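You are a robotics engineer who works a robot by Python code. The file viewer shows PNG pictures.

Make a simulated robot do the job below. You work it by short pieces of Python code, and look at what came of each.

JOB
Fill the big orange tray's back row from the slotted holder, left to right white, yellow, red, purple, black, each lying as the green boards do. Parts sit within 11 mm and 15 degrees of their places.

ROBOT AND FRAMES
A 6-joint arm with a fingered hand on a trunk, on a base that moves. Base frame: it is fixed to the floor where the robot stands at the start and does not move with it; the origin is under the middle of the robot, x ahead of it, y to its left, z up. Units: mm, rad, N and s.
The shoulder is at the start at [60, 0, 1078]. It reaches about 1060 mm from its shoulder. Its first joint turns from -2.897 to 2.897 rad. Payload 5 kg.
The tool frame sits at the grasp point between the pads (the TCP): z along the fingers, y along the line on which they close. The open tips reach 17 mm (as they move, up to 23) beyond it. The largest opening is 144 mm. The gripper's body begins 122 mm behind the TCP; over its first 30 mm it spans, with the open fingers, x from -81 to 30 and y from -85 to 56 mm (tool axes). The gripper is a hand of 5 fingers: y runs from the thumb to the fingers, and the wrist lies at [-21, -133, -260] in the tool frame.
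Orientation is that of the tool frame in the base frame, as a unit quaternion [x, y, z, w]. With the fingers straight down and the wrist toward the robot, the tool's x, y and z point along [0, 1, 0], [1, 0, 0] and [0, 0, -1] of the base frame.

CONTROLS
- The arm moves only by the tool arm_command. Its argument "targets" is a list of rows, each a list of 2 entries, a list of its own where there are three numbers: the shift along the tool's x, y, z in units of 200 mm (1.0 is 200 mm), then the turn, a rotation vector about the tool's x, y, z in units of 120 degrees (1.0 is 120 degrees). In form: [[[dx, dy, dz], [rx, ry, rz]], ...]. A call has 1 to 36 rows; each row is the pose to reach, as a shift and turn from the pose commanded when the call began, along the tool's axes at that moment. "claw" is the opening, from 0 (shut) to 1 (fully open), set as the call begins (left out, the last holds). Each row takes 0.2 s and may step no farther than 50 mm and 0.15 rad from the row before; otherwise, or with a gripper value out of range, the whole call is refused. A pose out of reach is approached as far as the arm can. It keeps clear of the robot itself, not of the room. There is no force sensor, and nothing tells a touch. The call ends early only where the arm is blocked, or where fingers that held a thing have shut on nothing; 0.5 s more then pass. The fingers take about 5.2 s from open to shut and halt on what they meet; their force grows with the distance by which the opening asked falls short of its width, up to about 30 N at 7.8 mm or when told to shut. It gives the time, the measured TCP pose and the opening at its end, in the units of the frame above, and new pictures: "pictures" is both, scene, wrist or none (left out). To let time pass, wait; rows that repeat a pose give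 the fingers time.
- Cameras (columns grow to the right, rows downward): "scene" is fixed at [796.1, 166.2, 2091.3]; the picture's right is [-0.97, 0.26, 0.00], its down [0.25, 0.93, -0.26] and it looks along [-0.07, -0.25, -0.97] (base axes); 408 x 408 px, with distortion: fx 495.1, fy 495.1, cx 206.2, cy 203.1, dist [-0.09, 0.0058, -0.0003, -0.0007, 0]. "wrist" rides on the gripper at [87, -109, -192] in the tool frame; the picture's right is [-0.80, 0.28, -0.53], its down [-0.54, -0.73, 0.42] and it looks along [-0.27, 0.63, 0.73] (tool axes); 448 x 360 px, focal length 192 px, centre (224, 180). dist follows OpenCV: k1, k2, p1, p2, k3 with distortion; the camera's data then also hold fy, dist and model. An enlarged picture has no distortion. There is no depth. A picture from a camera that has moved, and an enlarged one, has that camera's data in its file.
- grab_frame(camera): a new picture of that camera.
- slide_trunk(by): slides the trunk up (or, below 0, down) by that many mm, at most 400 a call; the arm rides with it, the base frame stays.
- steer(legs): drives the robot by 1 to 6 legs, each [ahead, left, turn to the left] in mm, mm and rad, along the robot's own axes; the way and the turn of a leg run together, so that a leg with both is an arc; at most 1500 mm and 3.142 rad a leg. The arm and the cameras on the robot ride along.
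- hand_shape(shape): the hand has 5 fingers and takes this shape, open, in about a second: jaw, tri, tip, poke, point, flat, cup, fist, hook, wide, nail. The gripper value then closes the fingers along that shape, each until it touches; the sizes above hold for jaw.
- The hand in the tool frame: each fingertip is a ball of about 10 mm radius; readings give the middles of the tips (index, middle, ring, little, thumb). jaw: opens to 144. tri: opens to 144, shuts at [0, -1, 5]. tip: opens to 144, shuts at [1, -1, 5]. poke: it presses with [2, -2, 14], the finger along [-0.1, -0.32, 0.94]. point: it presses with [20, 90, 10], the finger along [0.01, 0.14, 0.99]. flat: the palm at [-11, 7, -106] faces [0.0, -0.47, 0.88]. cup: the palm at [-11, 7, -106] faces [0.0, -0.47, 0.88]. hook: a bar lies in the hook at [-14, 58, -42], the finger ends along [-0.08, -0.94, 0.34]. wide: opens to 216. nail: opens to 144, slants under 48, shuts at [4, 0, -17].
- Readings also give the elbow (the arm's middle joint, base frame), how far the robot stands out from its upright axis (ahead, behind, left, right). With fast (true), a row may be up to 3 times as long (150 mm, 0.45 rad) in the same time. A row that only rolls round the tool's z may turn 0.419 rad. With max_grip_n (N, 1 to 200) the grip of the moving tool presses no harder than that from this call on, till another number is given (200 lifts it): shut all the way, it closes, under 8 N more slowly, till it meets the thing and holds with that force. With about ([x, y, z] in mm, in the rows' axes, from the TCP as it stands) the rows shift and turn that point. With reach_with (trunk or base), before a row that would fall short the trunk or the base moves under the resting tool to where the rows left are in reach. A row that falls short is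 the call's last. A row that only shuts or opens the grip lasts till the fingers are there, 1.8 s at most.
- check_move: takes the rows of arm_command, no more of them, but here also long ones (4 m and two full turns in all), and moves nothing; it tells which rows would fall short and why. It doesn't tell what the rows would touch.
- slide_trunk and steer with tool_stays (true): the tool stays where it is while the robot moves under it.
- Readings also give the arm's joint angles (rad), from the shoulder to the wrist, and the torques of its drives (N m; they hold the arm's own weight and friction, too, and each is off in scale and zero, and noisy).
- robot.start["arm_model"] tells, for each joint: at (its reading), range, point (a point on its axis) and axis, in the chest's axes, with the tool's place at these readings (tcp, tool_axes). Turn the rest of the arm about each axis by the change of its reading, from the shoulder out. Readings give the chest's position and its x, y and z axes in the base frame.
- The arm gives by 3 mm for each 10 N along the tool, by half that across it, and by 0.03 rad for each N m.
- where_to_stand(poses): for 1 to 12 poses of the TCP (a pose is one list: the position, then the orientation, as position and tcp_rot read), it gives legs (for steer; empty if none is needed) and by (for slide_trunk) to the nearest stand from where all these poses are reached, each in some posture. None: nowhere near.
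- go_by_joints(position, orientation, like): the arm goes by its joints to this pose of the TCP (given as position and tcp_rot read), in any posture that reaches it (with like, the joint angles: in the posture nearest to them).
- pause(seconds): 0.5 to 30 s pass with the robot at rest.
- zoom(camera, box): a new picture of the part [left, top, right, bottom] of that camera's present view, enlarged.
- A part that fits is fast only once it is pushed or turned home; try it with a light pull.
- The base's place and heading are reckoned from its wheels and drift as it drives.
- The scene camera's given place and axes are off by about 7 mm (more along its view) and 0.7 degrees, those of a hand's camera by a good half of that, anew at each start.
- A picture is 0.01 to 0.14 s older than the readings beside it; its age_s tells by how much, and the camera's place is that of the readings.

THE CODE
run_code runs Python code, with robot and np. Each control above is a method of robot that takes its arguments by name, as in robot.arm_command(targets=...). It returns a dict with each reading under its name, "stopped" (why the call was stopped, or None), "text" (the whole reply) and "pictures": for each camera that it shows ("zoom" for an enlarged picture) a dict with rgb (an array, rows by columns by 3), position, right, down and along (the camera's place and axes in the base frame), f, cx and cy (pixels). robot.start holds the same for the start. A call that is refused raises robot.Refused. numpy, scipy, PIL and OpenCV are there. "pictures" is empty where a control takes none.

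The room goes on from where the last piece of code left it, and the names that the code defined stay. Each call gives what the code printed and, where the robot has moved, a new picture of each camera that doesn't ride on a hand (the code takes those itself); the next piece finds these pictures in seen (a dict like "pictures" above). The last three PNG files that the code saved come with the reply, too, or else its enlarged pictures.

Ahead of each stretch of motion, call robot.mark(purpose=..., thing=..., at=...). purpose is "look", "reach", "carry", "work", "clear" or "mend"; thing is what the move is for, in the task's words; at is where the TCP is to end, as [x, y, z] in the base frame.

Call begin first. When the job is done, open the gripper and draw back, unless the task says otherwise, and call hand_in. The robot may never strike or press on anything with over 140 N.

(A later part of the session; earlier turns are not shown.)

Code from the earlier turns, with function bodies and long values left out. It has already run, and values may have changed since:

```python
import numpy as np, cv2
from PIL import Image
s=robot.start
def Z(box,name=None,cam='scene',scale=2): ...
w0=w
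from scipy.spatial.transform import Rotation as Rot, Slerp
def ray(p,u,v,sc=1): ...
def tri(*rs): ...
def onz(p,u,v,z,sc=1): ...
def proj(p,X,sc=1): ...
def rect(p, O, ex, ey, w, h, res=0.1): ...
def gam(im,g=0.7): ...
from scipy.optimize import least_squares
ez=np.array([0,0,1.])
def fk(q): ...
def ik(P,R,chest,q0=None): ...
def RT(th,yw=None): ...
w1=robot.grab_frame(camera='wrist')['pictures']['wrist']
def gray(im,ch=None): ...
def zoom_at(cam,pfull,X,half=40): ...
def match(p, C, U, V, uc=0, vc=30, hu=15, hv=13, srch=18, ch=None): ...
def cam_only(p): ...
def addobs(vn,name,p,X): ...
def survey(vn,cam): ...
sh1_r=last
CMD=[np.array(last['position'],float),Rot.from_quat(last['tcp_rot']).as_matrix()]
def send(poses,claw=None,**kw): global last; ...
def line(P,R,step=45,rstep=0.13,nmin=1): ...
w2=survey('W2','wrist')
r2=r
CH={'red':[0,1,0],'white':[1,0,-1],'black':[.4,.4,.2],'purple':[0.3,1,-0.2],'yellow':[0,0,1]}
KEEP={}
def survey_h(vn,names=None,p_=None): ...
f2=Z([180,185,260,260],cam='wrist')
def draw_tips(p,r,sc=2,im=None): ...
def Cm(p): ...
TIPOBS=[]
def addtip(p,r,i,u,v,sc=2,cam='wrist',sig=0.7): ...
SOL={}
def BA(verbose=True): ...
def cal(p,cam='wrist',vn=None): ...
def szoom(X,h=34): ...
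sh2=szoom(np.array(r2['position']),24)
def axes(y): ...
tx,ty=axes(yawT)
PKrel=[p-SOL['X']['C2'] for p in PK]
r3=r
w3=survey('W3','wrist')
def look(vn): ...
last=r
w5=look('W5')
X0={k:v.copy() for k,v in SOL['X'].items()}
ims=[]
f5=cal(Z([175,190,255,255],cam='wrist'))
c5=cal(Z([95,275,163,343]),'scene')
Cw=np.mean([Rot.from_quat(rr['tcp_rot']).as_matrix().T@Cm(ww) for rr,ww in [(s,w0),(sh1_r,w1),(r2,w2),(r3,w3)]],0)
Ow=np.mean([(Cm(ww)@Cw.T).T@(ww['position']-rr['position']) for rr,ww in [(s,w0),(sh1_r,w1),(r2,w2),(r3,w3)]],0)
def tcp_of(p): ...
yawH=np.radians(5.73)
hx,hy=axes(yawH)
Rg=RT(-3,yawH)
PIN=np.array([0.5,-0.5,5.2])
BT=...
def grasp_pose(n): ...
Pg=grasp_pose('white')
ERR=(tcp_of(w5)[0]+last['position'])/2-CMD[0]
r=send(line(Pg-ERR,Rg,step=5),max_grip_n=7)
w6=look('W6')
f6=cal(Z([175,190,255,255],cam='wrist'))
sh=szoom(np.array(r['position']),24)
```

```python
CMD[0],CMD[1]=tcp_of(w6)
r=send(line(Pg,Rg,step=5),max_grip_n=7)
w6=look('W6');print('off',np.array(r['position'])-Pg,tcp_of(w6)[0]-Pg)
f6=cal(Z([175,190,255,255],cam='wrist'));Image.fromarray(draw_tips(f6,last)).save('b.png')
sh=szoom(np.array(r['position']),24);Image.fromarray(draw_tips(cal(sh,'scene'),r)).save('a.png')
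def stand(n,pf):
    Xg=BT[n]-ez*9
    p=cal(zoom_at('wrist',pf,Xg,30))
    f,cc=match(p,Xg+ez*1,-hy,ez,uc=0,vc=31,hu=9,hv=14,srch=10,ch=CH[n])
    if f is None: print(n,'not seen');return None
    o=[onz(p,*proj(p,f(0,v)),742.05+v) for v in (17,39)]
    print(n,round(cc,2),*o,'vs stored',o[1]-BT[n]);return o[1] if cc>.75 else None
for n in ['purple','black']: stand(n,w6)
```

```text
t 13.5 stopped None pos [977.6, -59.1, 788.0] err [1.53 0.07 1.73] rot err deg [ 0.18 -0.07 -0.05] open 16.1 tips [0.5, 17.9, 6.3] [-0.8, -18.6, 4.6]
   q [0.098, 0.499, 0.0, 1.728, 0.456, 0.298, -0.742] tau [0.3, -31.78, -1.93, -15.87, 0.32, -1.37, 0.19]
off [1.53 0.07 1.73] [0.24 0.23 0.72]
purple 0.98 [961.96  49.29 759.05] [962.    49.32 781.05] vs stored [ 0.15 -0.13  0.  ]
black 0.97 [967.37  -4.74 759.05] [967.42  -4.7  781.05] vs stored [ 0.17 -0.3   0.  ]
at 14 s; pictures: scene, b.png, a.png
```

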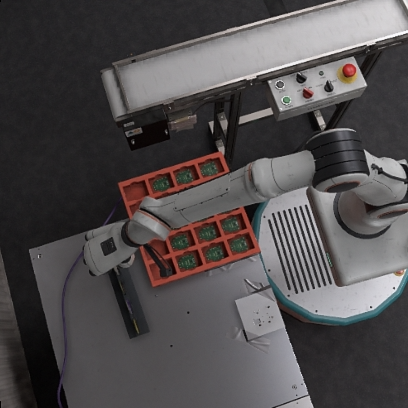

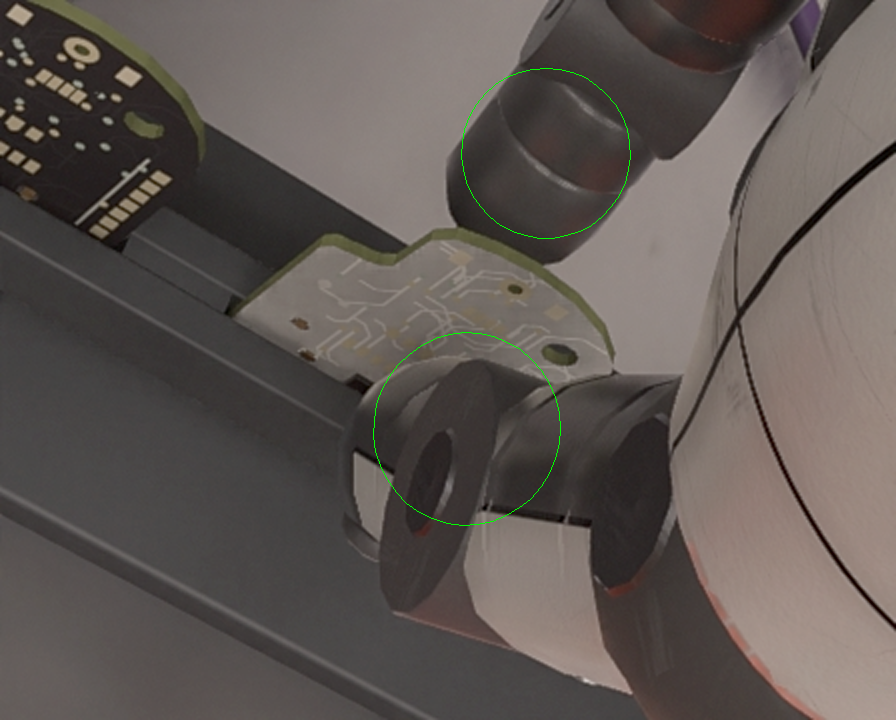

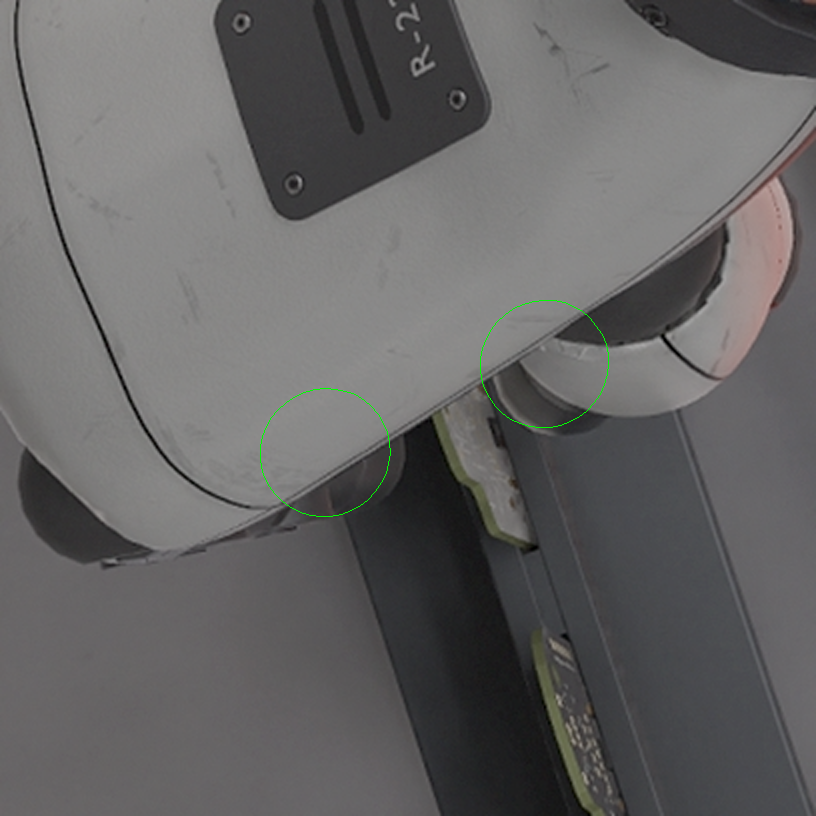

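```python
Ow=np.array([87.3,-109.0,-191.7])
def fixr(r,pf):
    P,R=tcp_of(pf);q=dict(r);q['position']=P;q['tcp_rot']=Rot.from_matrix(R).as_quat();return q
TIPOBS.clear();r2f=fixr(r2,w2)
addtip(f2,r2f,0,487,156);addtip(f2,r2f,4,366,506,sig=1.2);addtip(sh2,r2f,0,241,478,cam='scene',sig=.4);addtip(sh2,r2f,4,574,375,cam='scene',sig=.5)
BA(False)
dX=SOL['X']['black']-X0['black'];print(dX)
for n in BT: BT[n]=BT[n]+dX
ZB=742.05+dX[2]
rf=fixr(last,w6);print('off',rf['position']-grasp_pose('white'))
f6=cal(Z([175,190,255,255],cam='wrist'));Image.fromarray(draw_tips(f6,rf)).save('b.png')
Image.fromarray(draw_tips(cal(sh,'scene'),rf)).save('a.png')
```

```text
wrist [ 0.42  4.11 -3.66] [-0.25 -0.    0.01] sd [0.7  0.81 1.44] [0.1  0.1  0.09]
scene [4.49 2.93 1.27] [ 0.1   0.25 -0.24] rms 0.02283910740361288 tips [ 0.04  0.5   1.43 -0.75  0.97  0.6  -0.64 -0.37]
W1 [0.15 0.2  0.09] [ 0.02 -0.04  0.03]
W2 [-0.41 -0.23 -0.41] [-0.02  0.06 -0.04]
W3 [0.06 0.23 0.22] [ 0.01 -0.01  0.02]
[1.44 1.02 0.05]
off [-1.14 -0.53  0.52]
at 14 s; pictures: b.png, a.png
```

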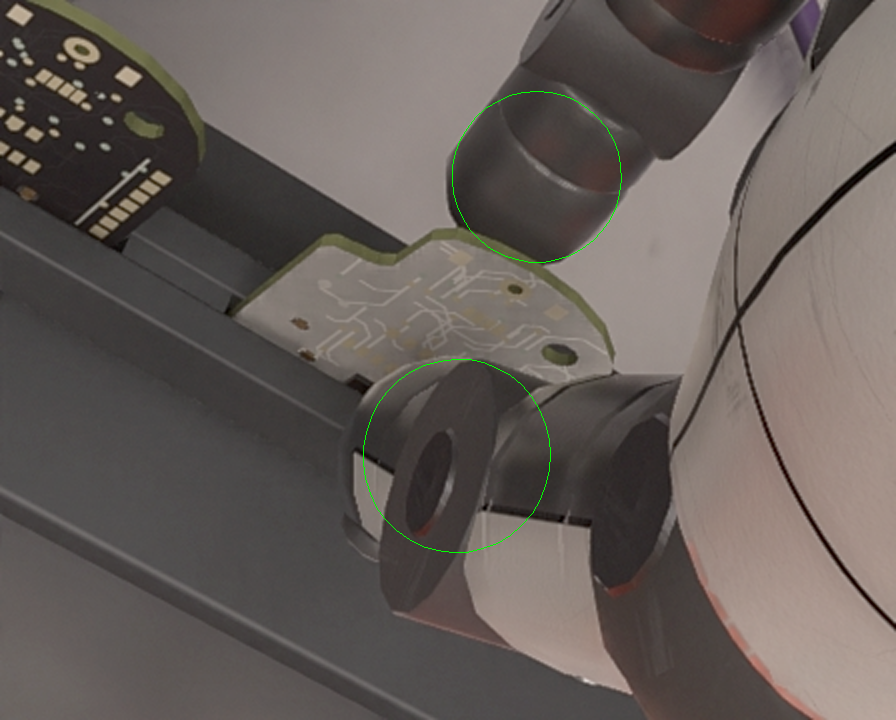

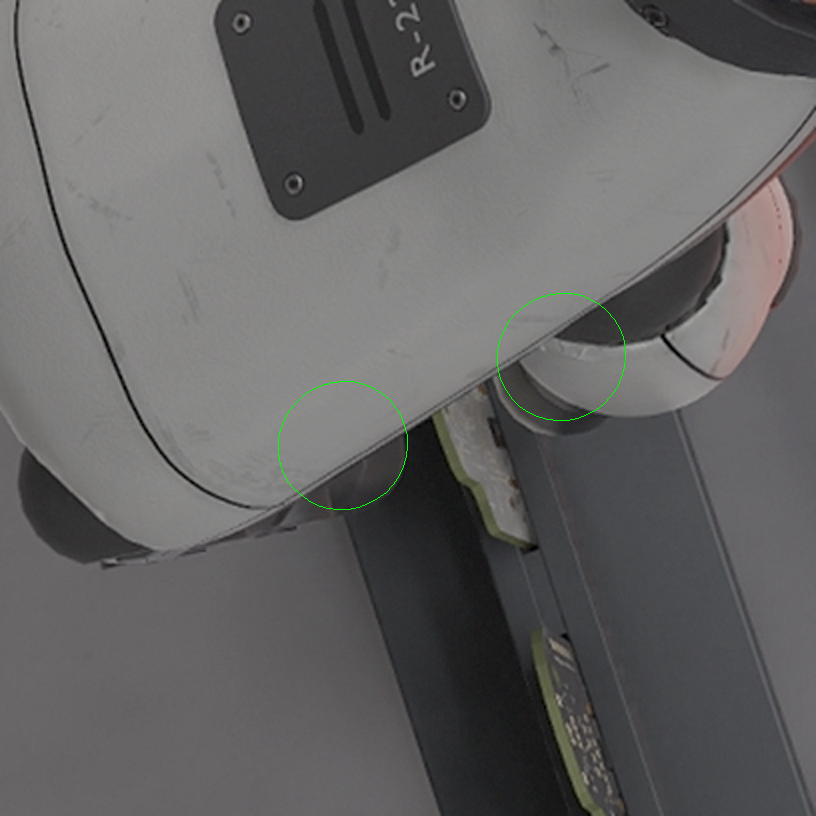

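```python
robot.mark(purpose='reach',thing='white board',at=list(map(float,CMD[0])))
r=send([(CMD[0],CMD[1])],claw=0,max_grip_n=7)
def shots(vn='T',box=[165,185,265,265]):
    pf=look(vn);rf=fixr(last,pf);print('tcp',rf['position'],'vs cmd',rf['position']-CMD[0])
    f=cal(Z(box,cam='wrist'));Image.fromarray(gam(f['rgb'])).resize((896,720),Image.LANCZOS).save('b.png')
    sh=cal(szoom(np.array(rf['position']),30),'scene');Image.fromarray(gam(sh['rgb'])).resize((816,816),Image.LANCZOS).save('a.png')
    return pf,f,sh
pf,f,sh=shots()
```

```text
t 14.6 stopped None pos [977.6, -59.0, 788.5] err [1.53 0.17 2.23] rot err deg [-0.14 -0.25 -0.06] open 0.0 tips [3.0, 6.4, 6.3] [-0.5, -12.4, 4.2]
   q [0.098, 0.497, 0.0, 1.73, 0.457, 0.297, -0.744] tau [0.31, -30.86, -2.02, -16.1, 0.24, -1.29, 0.23]
tcp [976.43 -58.56 787.15] vs cmd [0.36 0.61 0.88]
at 15 s; pictures: scene, b.png, a.png
```

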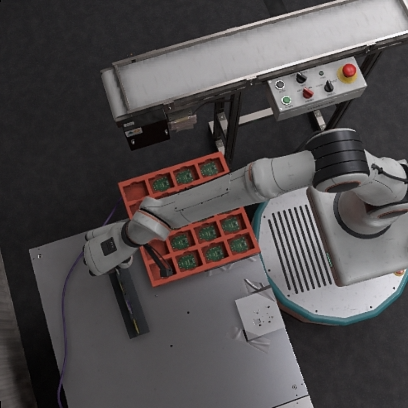

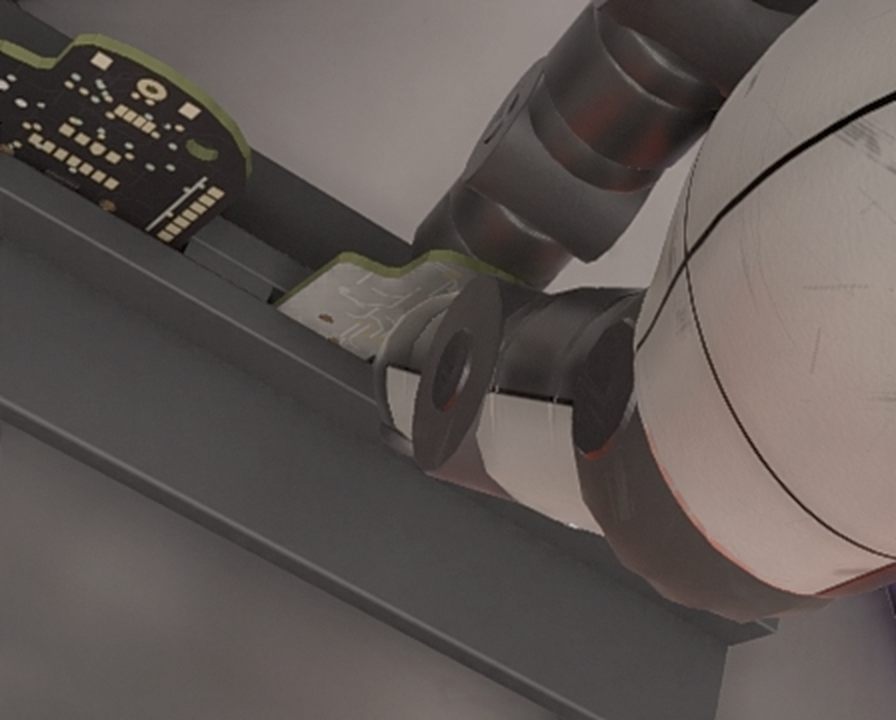

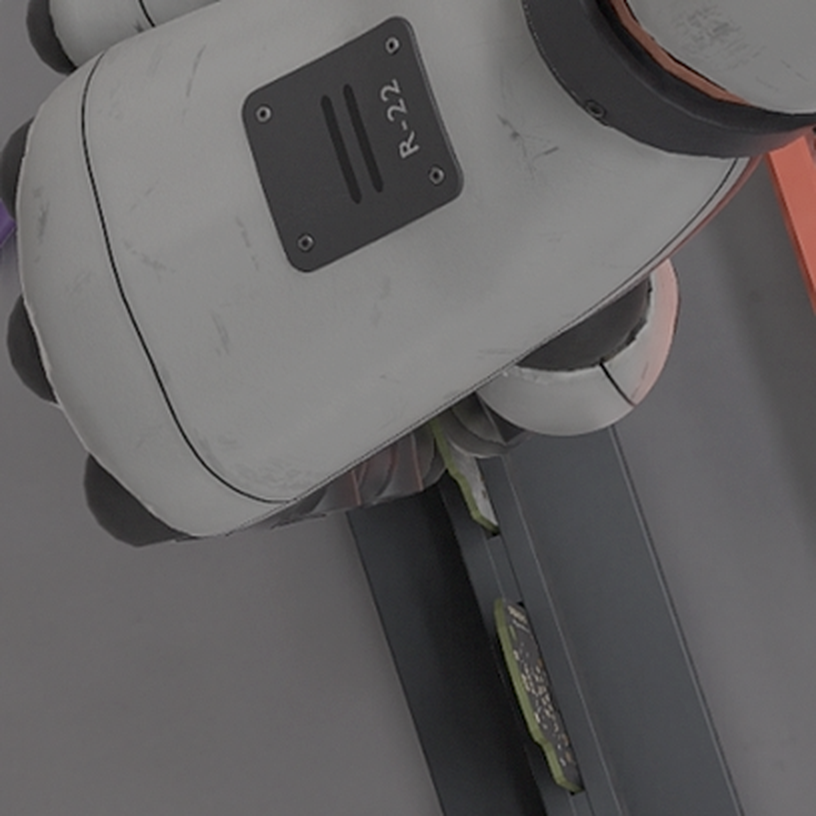

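```python
PK=[SOL['X']['C2']+p for p in PKrel];print(PK)
stand('black',pf)
robot.mark(purpose='carry',thing='white board',at=[857,-23,783])
P0=CMD[0].copy()
r=send([(P0+[0.7,0,h],CMD[1]) for h in (4,10,17,27,40)])
pf,f,sh=shots();stand('black',pf)
```

```text
[array([854.53, -22.32, 766.82]), array([859.92, -80.07, 766.82]), array([ 865.31, -137.82,  766.82]), array([ 870.69, -195.57,  766.82]), array([ 876.08, -253.32,  766.82])]
black 0.98 [968.75  -3.81 759.05] [968.78  -3.76 781.05] vs stored [ 0.09 -0.38 -0.05]
t 16.0 stopped None pos [975.5, -59.4, 827.0] err [-1.27 -0.23  0.73] rot err deg [-0.14 -0.25 -0.06] open 0.0 tips [3.0, 6.4, 6.3] [-0.5, -12.4, 4.2]
   q [0.099, 0.443, 0.0, 1.705, 0.319, 0.377, -0.644] tau [-0.13, -30.06, -1.92, -17.18, 0.25, -1.37, 0.24]
tcp [976.19 -58.95 827.01] vs cmd [-0.58  0.23  0.74]
black 0.97 [968.65  -2.91 759.05] [968.75  -2.92 781.05] vs stored [ 0.05  0.46 -0.05]
at 16 s; pictures: scene, b.png, a.png
```

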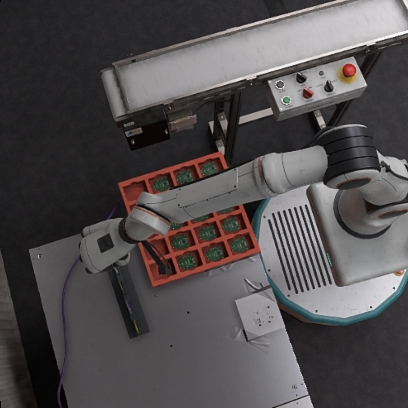

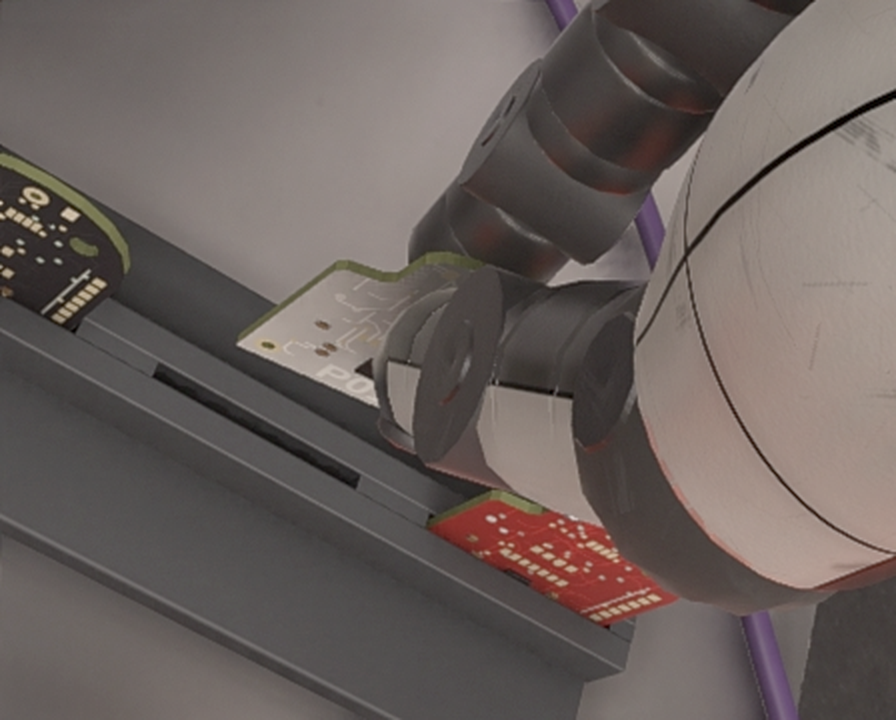

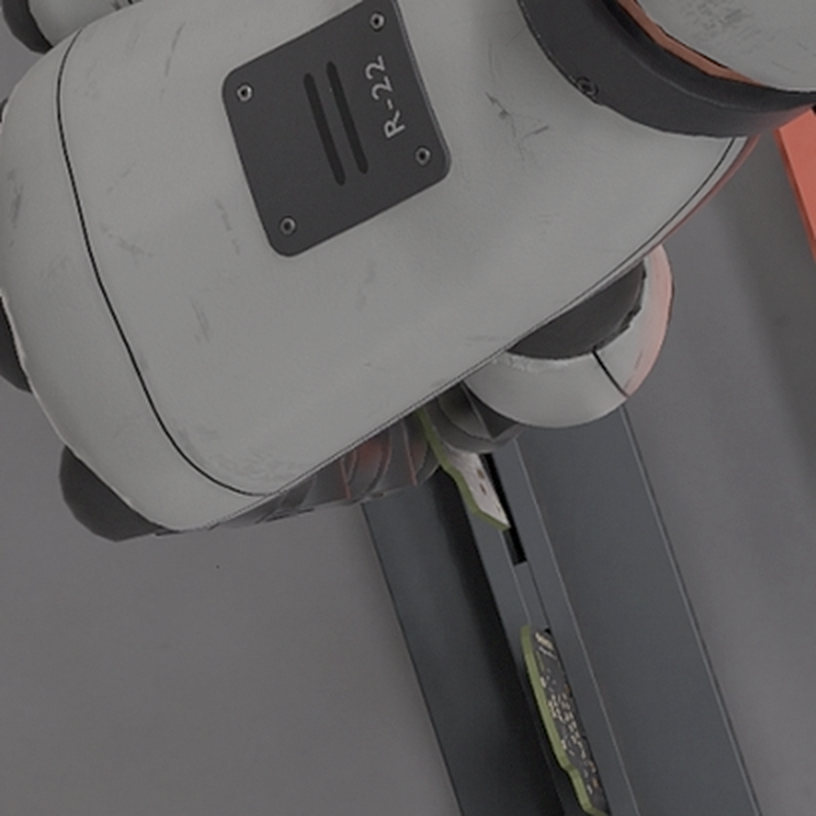

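```python
def px2uv(x,y):
    d=np.array([x-507,y-644.5])/10;return [d@[0.9983,-0.058],d@[-0.058,-0.9983]]
OUT=np.array([px2uv(*q) for q in [(318,656),(300,345),(310,328),(356,318),(370,303),(372,222),(385,200),(420,182),(480,172),(540,178),(600,200),(645,235),(670,275),(680,320),(696,633)]])
def bpts(T,uvw):
    uvw=np.atleast_2d(np.array(uvw,float));
    if uvw.shape[1]==2: uvw=np.c_[uvw,np.zeros(len(uvw))]
    return T[0]+uvw@T[1].T      # columns of T[1]: u, v, n (n = out of the printed face)
def overlay(p,T,sc=2):
    im=cv2.resize(gam(p['rgb']),None,fx=sc,fy=sc,interpolation=cv2.INTER_CUBIC)
    if T is None: return im
    def pl(P,c,cl=True): cv2.polylines(im,[np.round((proj(p,bpts(T,P),sc)-.5)*8).astype('i4')],cl,c,1,cv2.LINE_AA,3)
    pl(OUT,(0,255,255))
    for cu,cv_,rr in [(-15.5,3.75,1),(15.5,3.75,1),(0.1,43.2,1),(10.7,37.2,2.2)]:
        pl([[cu+rr*np.cos(t),cv_+rr*np.sin(t)] for t in np.linspace(0,6.28,16)],(0,255,255))
    return im
Pt,Rt=tcp_of(pf)
Tin=[np.array([0.,-3,44]),np.array([[-1,0,0],[0,0,-1],[0,-1,0.]]).T]
def toW(Tin,P,R): return [P+R@Tin[0],R@Tin[1]]
fz=cal(Z([184,206,224,238],cam='wrist'));sz=cal(szoom(bpts(toW(Tin,Pt,Rt),[-5,20])[0],13),'scene')
Image.fromarray(overlay(fz,None)).save('b.png');Image.fromarray(overlay(sz,None)).save('a.png')
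```

```text
at 16 s; pictures: b.png, a.png
```

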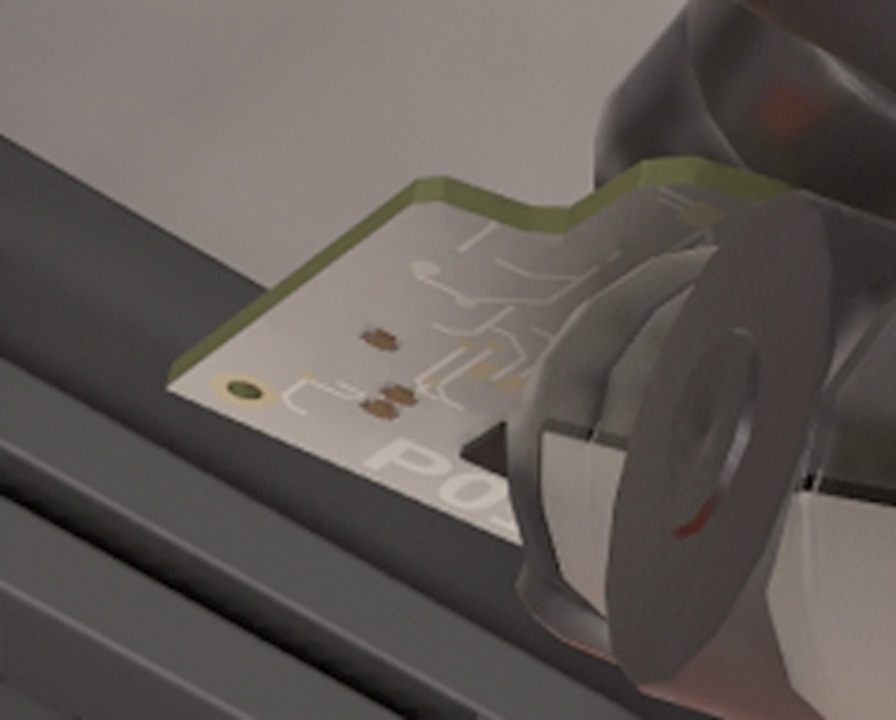

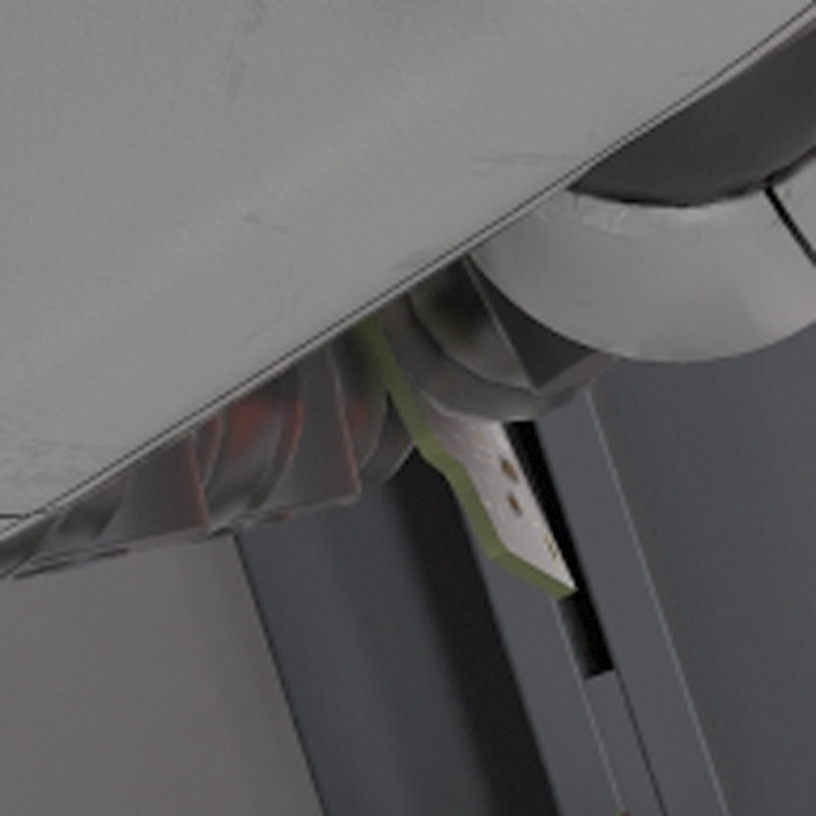

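```python
FE={'BL':px2uv(318,656)+[0],'ring':px2uv(350,616)+[0],'r1':px2uv(369,487)+[.4],'r2':px2uv(411,535)+[.4],'r3':px2uv(413,560)+[.4],'dot':px2uv(343,398)+[0],'dot2':px2uv(379,410)+[0],'pad':px2uv(410,221)+[0],'sh':px2uv(300,343)+[0],'BR':px2uv(696,633)+[0],'ringR':px2uv(660,598)+[0]}
def fitT(Pt,Rt,obs,lines=(),T0=None,pin=np.array([1.3,-2.4,5.3])):
    T0=T0 or Tin
    def mk(x): return [T0[0]+x[:3],Rot.from_rotvec(x[3:]).as_matrix()@T0[1]]
    def f(x):
        T=mk(x);W=toW(T,Pt,Rt);res=[]
        for p,n,uv in obs:
            X=bpts(W,FE[n])[0];k=((X-p['position'])@p['along'])/p['f']/2
            res+=list((proj(p,X,2)-uv)*k/(0.15 if p['rgb'].shape[0]==360 else 0.4))
        for p,uv in lines:
            o,d=ray(p,*uv,2);nn=np.cross(d,W[1][:,0]);res.append((W[0]-o)@nn/np.linalg.norm(nn)/0.15)
        res.append(((pin-T[0])@T[1][:,2]+1)/0.7)
        return np.array(res)
    r=least_squares(f,np.zeros(6));T=mk(r.x);sd=np.sqrt(np.diag(np.linalg.inv(r.jac.T@r.jac)))
    print('res',r.fun,'\norigin',T[0],'u',T[1][:,0],'v',T[1][:,1],'n',T[1][:,2],'pinch uvn',(pin-T[0])@T[1],'sd',sd[:3],np.degrees(sd[3:]))
    return T
Tb=fitT(Pt,Rt,[(fz,'BL',(166,387)),(fz,'ring',(243,390)),(fz,'r1',(380,339)),(fz,'r2',(398,394)),(fz,'r3',(380,408)),(fz,'dot',(425,269)),(fz,'pad',(698,214)),(fz,'sh',(415,203)),(sz,'BL',(576,590)),(sz,'r1',(515,503))],[(fz,(515,542))])
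Image.fromarray(overlay(fz,toW(Tb,Pt,Rt))).save('b.png');Image.fromarray(overlay(sz,toW(Tb,Pt,Rt))).save('a.png')
Xj,e=tri(ray(f,503,117,2),ray(sz,268,521,2));print('DIP',Rt.T@(Xj-Pt),e)
```

```text
res [-0.06 -0.34  0.34 -0.8   0.14  0.69 -0.16  0.47 -0.59  0.45  0.12 -0.78  0.41  0.28 -0.77 -0.22  0.32 -0.95  0.43 -1.14 -0.3   1.34] 
origin [ 0.4  -5.27 44.47] u [-0.99  0.1   0.  ] v [ 0.01  0.07 -1.  ] n [-0.1  -0.99 -0.07] pinch uvn [-0.64 39.28 -0.06] sd [0.19 0.28 0.59] [0.25 0.26 0.46]
DIP [ 16.13  10.72 -16.76] [0.2, 0.2]
at 16 s; pictures: b.png, a.png
```

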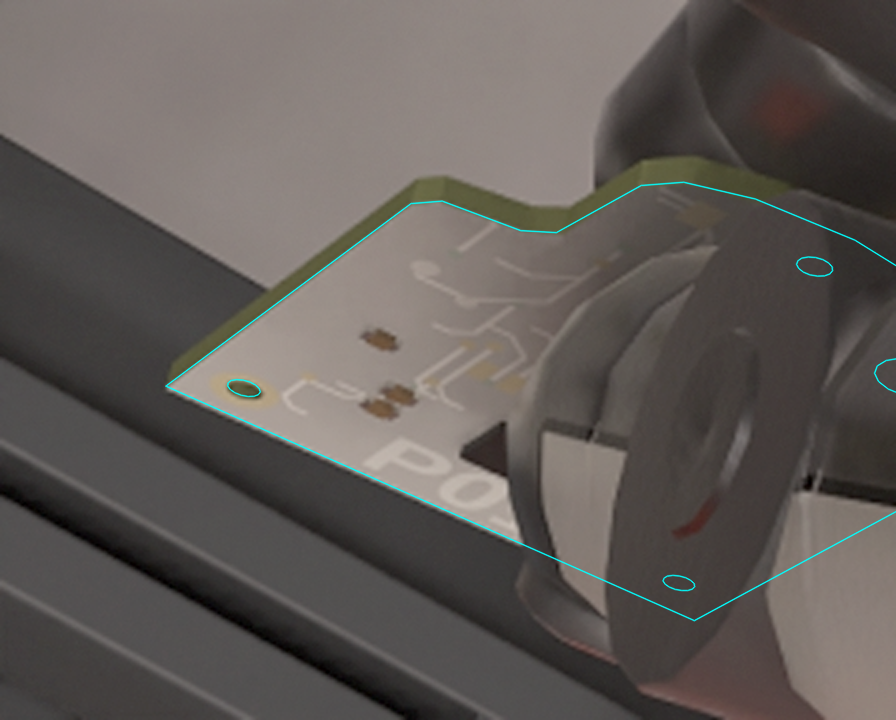

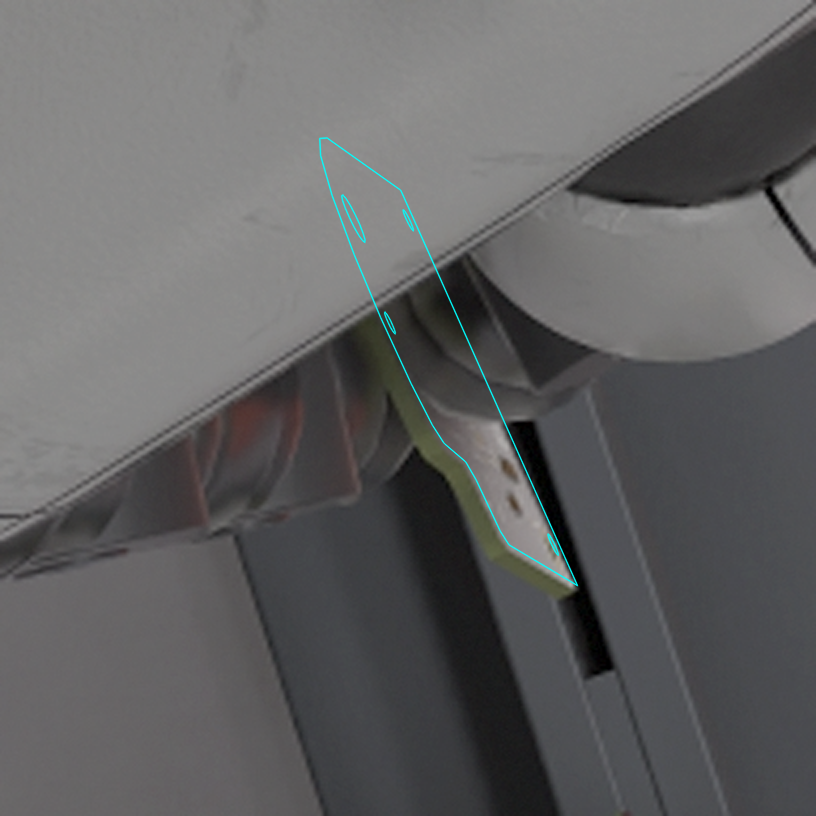

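```python
def place_pose(k,T,tilt=35,gap=10,h=1.5):
    t=np.radians(tilt);Rb=np.stack([-ty,tx*np.sin(t)+ez*np.cos(t),-tx*np.cos(t)+ez*np.sin(t)],1)
    C=SOL['X']['C2']+PKrel[k];zf=SOL['X']['C2'][2]-2.0
    O=C+tx*(gap-32);O[2]=zf+h;O=O+2*Rb[:,2]
    R=Rb@T[1].T;return O-R@T[0],R
Pp,Rp=place_pose(0,Tb,gap=17,h=29);print(Pp,place_pose(0,Tb)[0])
def chk(poses):
    P0,Rr=CMD
    print(robot.check_move(targets=[[list(map(float,Rr.T@(P-P0)/200)),list(map(float,Rot.from_matrix(Rr.T@R).as_rotvec()/np.radians(120)))] for P,R in poses])['text'])
def ease(P,R,n,bump=0):
    P0,Rr=CMD;rv=Rot.from_matrix(Rr.T@R).as_rotvec();out=[]
    for t in np.arange(1,n+1)/n:
        e=0.5*t+0.5*(3*t*t-2*t**3);out.append((P0+(P-P0)*e+ez*bump*np.sin(np.pi*e),Rr@Rot.from_rotvec(rv*e).as_matrix()))
    return out
ps=ease(Pp,Rp,8,bump=5);chk(ps)
r=send(ps)
w7=survey('W7','wrist');BA(False);print(SOL['X']['C2'])
Image.fromarray(w7['rgb']).resize((896,720),Image.LANCZOS).save('w.png')
Pt,Rt=tcp_of(w7);print('vs cmd',Pt-CMD[0])
fz=cal(Z([165,195,245,260],cam='wrist'));sz=cal(szoom(Pt,24),'scene')
Image.fromarray(overlay(fz,toW(Tb,Pt,Rt))).save('b.png');Image.fromarray(overlay(sz,toW(Tb,Pt,Rt))).save('a.png')
```

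```text
[865.16 -22.22 812.77] [858.19 -22.87 785.27]
every row is in reach
fingertips at the last pose, as now bent (base frame): [[866.0, -19.0, 805.0], [904.0, -30.0, 887.0], [906.0, -53.0, 899.0], [908.0, -69.0, 906.0], [852.0, -22.0, 816.0]]
t 18.1 stopped None pos [863.3, -22.1, 815.1] err [-1.86  0.12  2.33] rot err deg [-0.25 -0.46 -0.02] open 0.0 tips [3.0, 6.4, 6.3] [-0.5, -12.4, 4.2]
   q [-0.024, 0.529, 0.0, 1.497, -0.389, 1.169, -0.271] tau [0.21, -30.71, -1.97, -15.88, -0.35, -0.23, 0.15]
W7 [('C1', 0.97), ('C2', 0.93), ('C3', 0.9), ('C4', 0.87), ('C5', 0.78), ('B1', 0.89), ('B2', 0.84), ('B3', 0.86), ('B4', 0.76), ('B5', 0.65), ('A1', 0.12)]
wrist [ 0.69  3.3  -5.6 ] [-0.22  0.02 -0.01] sd [0.62 0.78 1.2 ] [0.09 0.09 0.08]
scene [1.43 2.75 0.04] [ 0.1   0.41 -0.31] rms 0.025199918192196608 tips [-0.52  1.57  1.21 -0.44  0.45  0.63 -1.08 -0.2 ]
W1 [ 0.3   0.17 -0.01] [ 0.02 -0.03  0.03]
W2 [-0.52 -0.31 -0.43] [-0.02  0.06 -0.04]
W3 [-0.01  0.17  0.26] [ 0.   -0.01  0.02]
W7 [0.5  0.16 0.09] [-0.01 -0.04 -0.  ]
[799.51 -83.02 751.29]
vs cmd [-1.02  1.07  0.57]
at 18 s; pictures: scene, w.png, b.png, a.png
```

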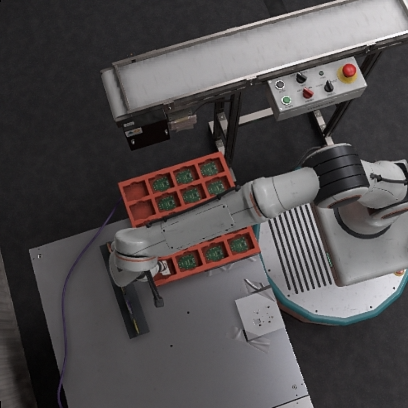

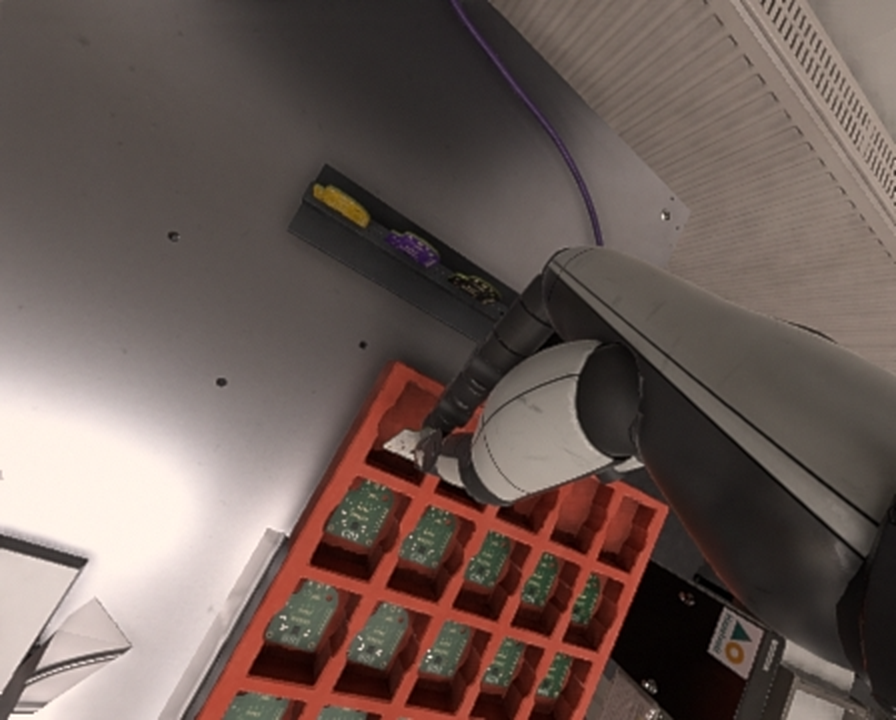

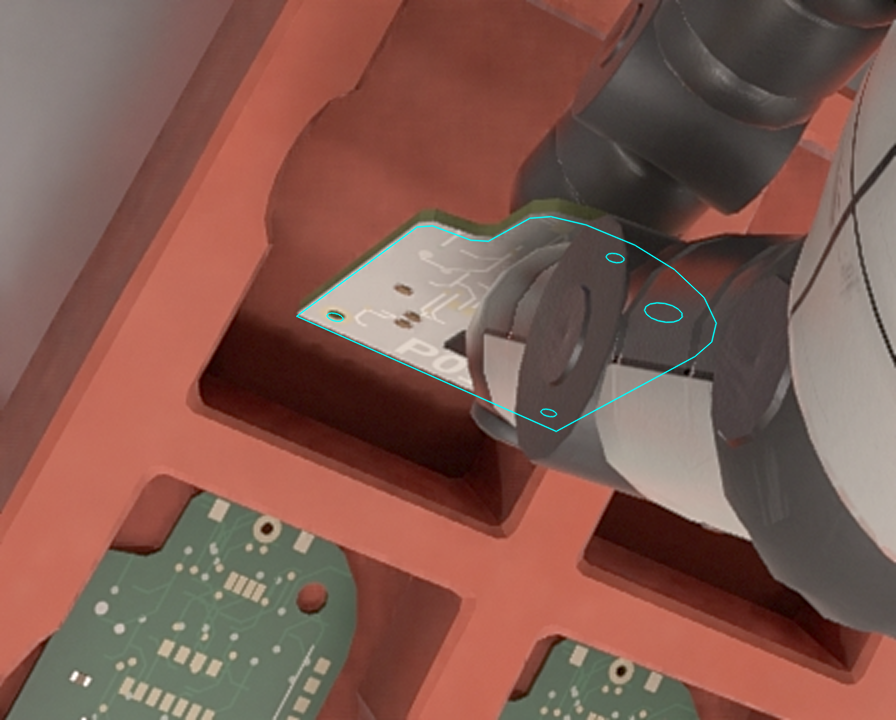

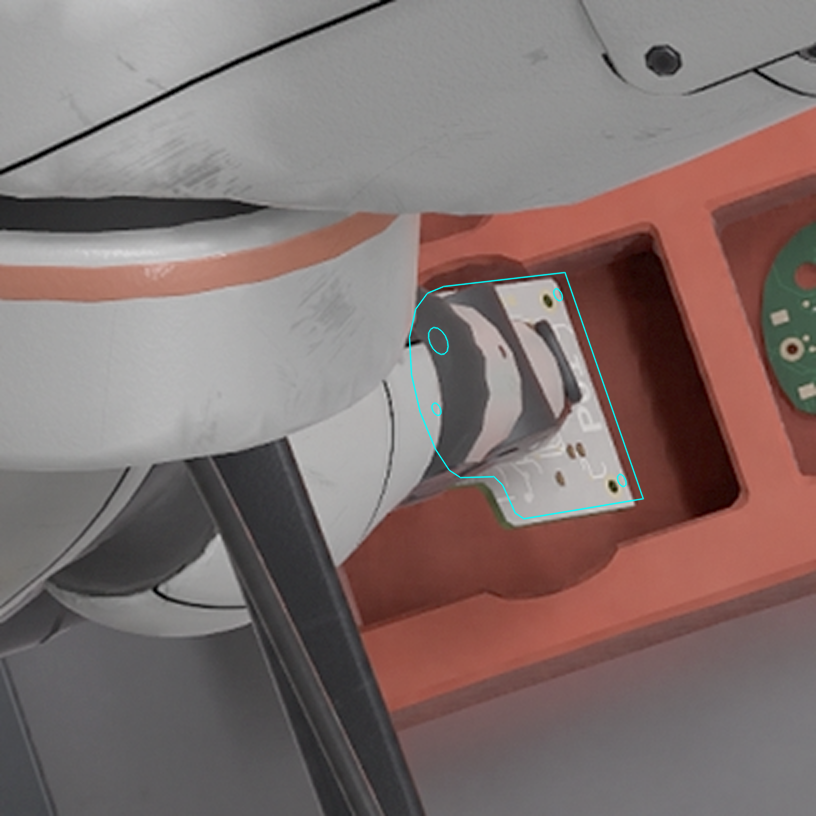

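```python
def draw_pocket(im,p,k,sc=2):
    C=SOL['X']['C2']+PKrel[k];zf=SOL['X']['C2'][2]-2
    for z,c in ((C[2],(0,255,0)),(zf,(255,255,0))):
        P=np.array([C+tx*a*32+ty*b*23 for a,b in((1,1),(1,-1),(-1,-1),(-1,1))]);P[:,2]=z
        cv2.polylines(im,[np.round((proj(p,P,sc)-.5)*8).astype('i4')],True,c,1,cv2.LINE_AA,3)
    return im
fzr=Z([165,195,245,260],cam='wrist');fz=cal(fzr,vn='W7')
print(tri(ray(fz,337,315,2),ray(sz,613,486,2)),bpts(toW(Tb,Pt,Rt),FE['ring']))
print('C1 ring',tri(ray(fz,266,528,2),ray(sz,792,349,2)))
T2=fitT(Pt,Rt,[(fz,'BL',(298,314)),(fz,'ring',(337,315)),(fz,'r1',(403,289)),(fz,'r2',(412,316)),(fz,'r3',(403,323)),(fz,'dot',(425,255)),(sz,'BL',(634,504)),(sz,'ring',(613,486)),(sz,'ringR',(548,301)),(sz,'r1',(560,479))],[(fz,(470,386))],T0=Tb)
Image.fromarray(draw_pocket(overlay(fz,toW(T2,Pt,Rt)),fz,0)).save('b.png');Image.fromarray(draw_pocket(overlay(sz,toW(T2,Pt,Rt)),sz,0)).save('a.png')
```

```text
(array([839.21,  -6.22, 783.77]), [0.1, 0.1]) [[837.84  -7.2  780.7 ]]
C1 ring (array([807.28, -24.62, 751.02]), [0.1, 0.1])
res [ 0.05 -0.42 -0.3  -0.83  0.27  1.01  0.51  0.59  0.33  0.52 -0.33 -0.8   0.6   0.36  0.35  0.39 -0.58  0.28  0.77 -0.06  0.06  0.85] 
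origin [ 1.25 -5.25 41.25] u [-0.99  0.12 -0.01] v [ 0.02  0.07 -1.  ] n [-0.11 -0.99 -0.07] pinch uvn [ 0.65 36.06 -0.41] sd [0.21 0.34 0.69] [0.4  0.45 0.49]
at 18 s; pictures: b.png, a.png
```

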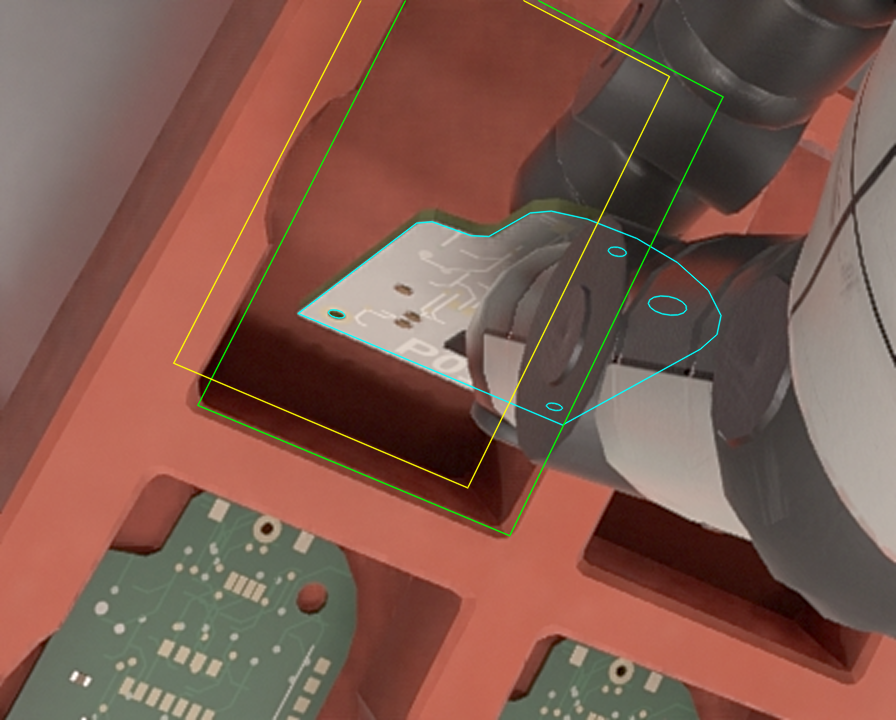

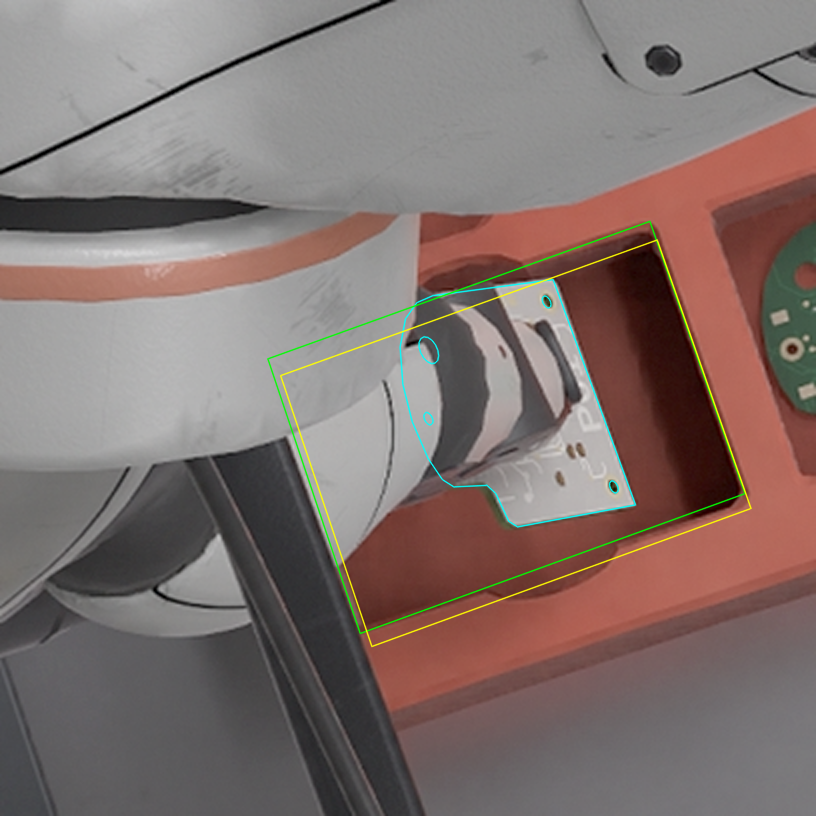

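```python
PKrel=[p+ty*0.6 for p in PKrel]
Tb=[T2[0]+np.array([-0.2,0.1,0.7]),T2[1]]
ERR=np.array([-0.7,0.8,0.6])
Pp,Rp=place_pose(0,Tb,gap=10,h=1.5)
robot.mark(purpose='carry',thing='white board',at=list(map(float,Pp)))
r=send(ease(Pp-ERR,Rp,5))
def report(k,T,vn='T'):
    global Pt,Rt,fz,sz
    pf=look(vn);Pt,Rt=tcp_of(pf);W=toW(T,Pt,Rt);C=SOL['X']['C2']+PKrel[k];d=W[0]-2*W[1][:,2]-C
    print('vs cmd',Pt-CMD[0],'gap',d@tx+32,'side',d@ty,'h',d[2]+C[2]-SOL['X']['C2'][2]+2)
    fz=cal(Z([165,185,255,257],cam='wrist'));sz=cal(szoom(C,24),'scene')
    Image.fromarray(draw_pocket(overlay(fz,W),fz,k)).save('b.png');Image.fromarray(draw_pocket(overlay(sz,W),sz,k)).save('a.png')
    return pf
pf=report(0,Tb)
```

```text
t 19.4 stopped None pos [856.6, -23.1, 783.6] err [-0.44  0.7  -1.05] rot err deg [ 0.01 -0.09  0.13] open 0.0 tips [3.0, 6.4, 6.3] [-0.5, -12.4, 4.2]
   q [-0.017, 0.552, 0.0, 1.539, -0.365, 1.105, -0.241] tau [0.58, -32.05, -1.81, -15.35, -0.17, -0.35, 0.21]
vs cmd [-1.32  1.3  -0.71] gap 9.426031660410583 side 0.5087337566758727 h 0.18772510148971833
at 19 s; pictures: scene, b.png, a.png
```

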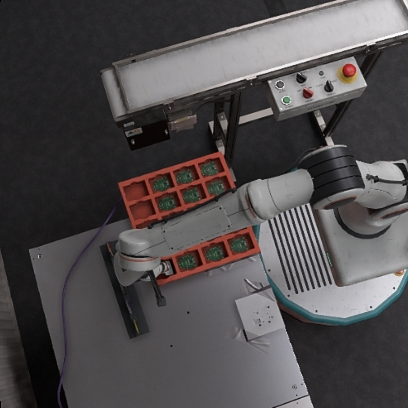

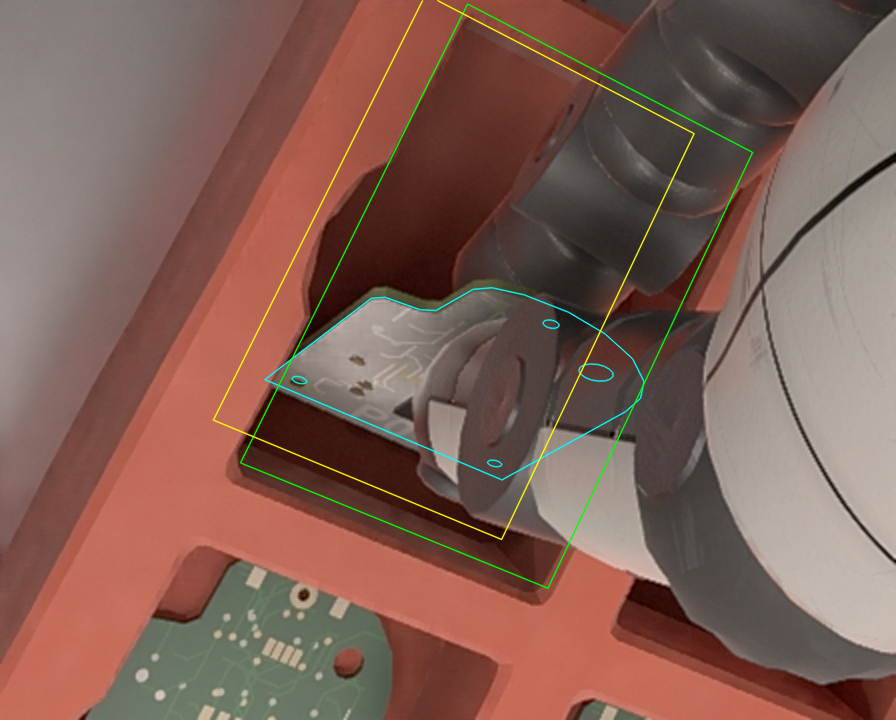

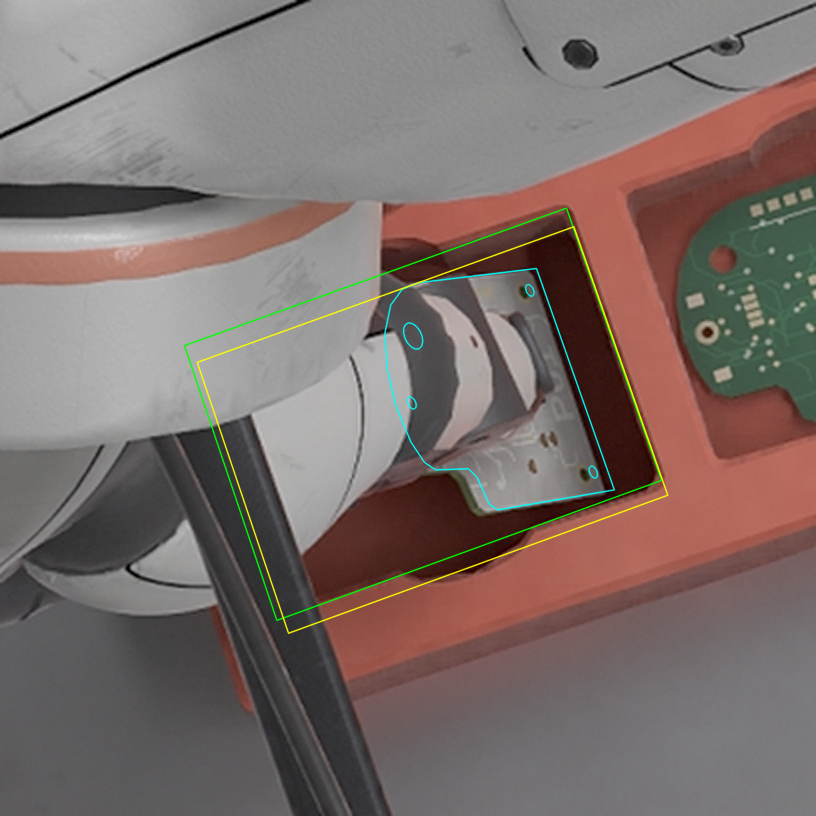

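```python
REL=[(0,0.3),(0,2),(1,5),(4,8),(7,10.5),(10,12.5),(13,14.5),(18,19)]
def release_rows(): return [(CMD[0]+tx*a+ez*h,CMD[1]) for a,h in REL]
ps=release_rows()+[(CMD[0]+tx*28+ez*30,CMD[1])]
robot.mark(purpose='clear',thing='white board',at=list(map(float,ps[-1][0])))
r=send(ps,claw=0.13)
def after(k):
    global fz,sz
    pf=look('T');C=SOL['X']['C2']+PKrel[k];print('vs cmd',tcp_of(pf)[0]-CMD[0])
    p=zoom_at('wrist',pf,C,50);sz=cal(szoom(C,24),'scene')
    if p is not None: fz=cal(p);Image.fromarray(draw_pocket(overlay(fz,None),fz,k)).save('b.png')
    Image.fromarray(draw_pocket(overlay(sz,None),sz,k)).save('a.png');return pf
pf=after(0)
```

```text
t 22.6 stopped None pos [885.1, -21.1, 815.5] err [0.18 0.1  0.85] rot err deg [-0.07 -0.17  0.15] open 18.5 tips [1.0, 20.3, 6.1] [0.1, -20.9, 5.3]
   q [-0.021, 0.595, 0.0, 1.391, -0.403, 1.232, -0.288] tau [0.21, -32.57, -1.91, -15.6, -0.33, -0.26, 0.16]
vs cmd [0.76 0.44 0.77]
at 23 s; pictures: scene, b.png, a.png
```

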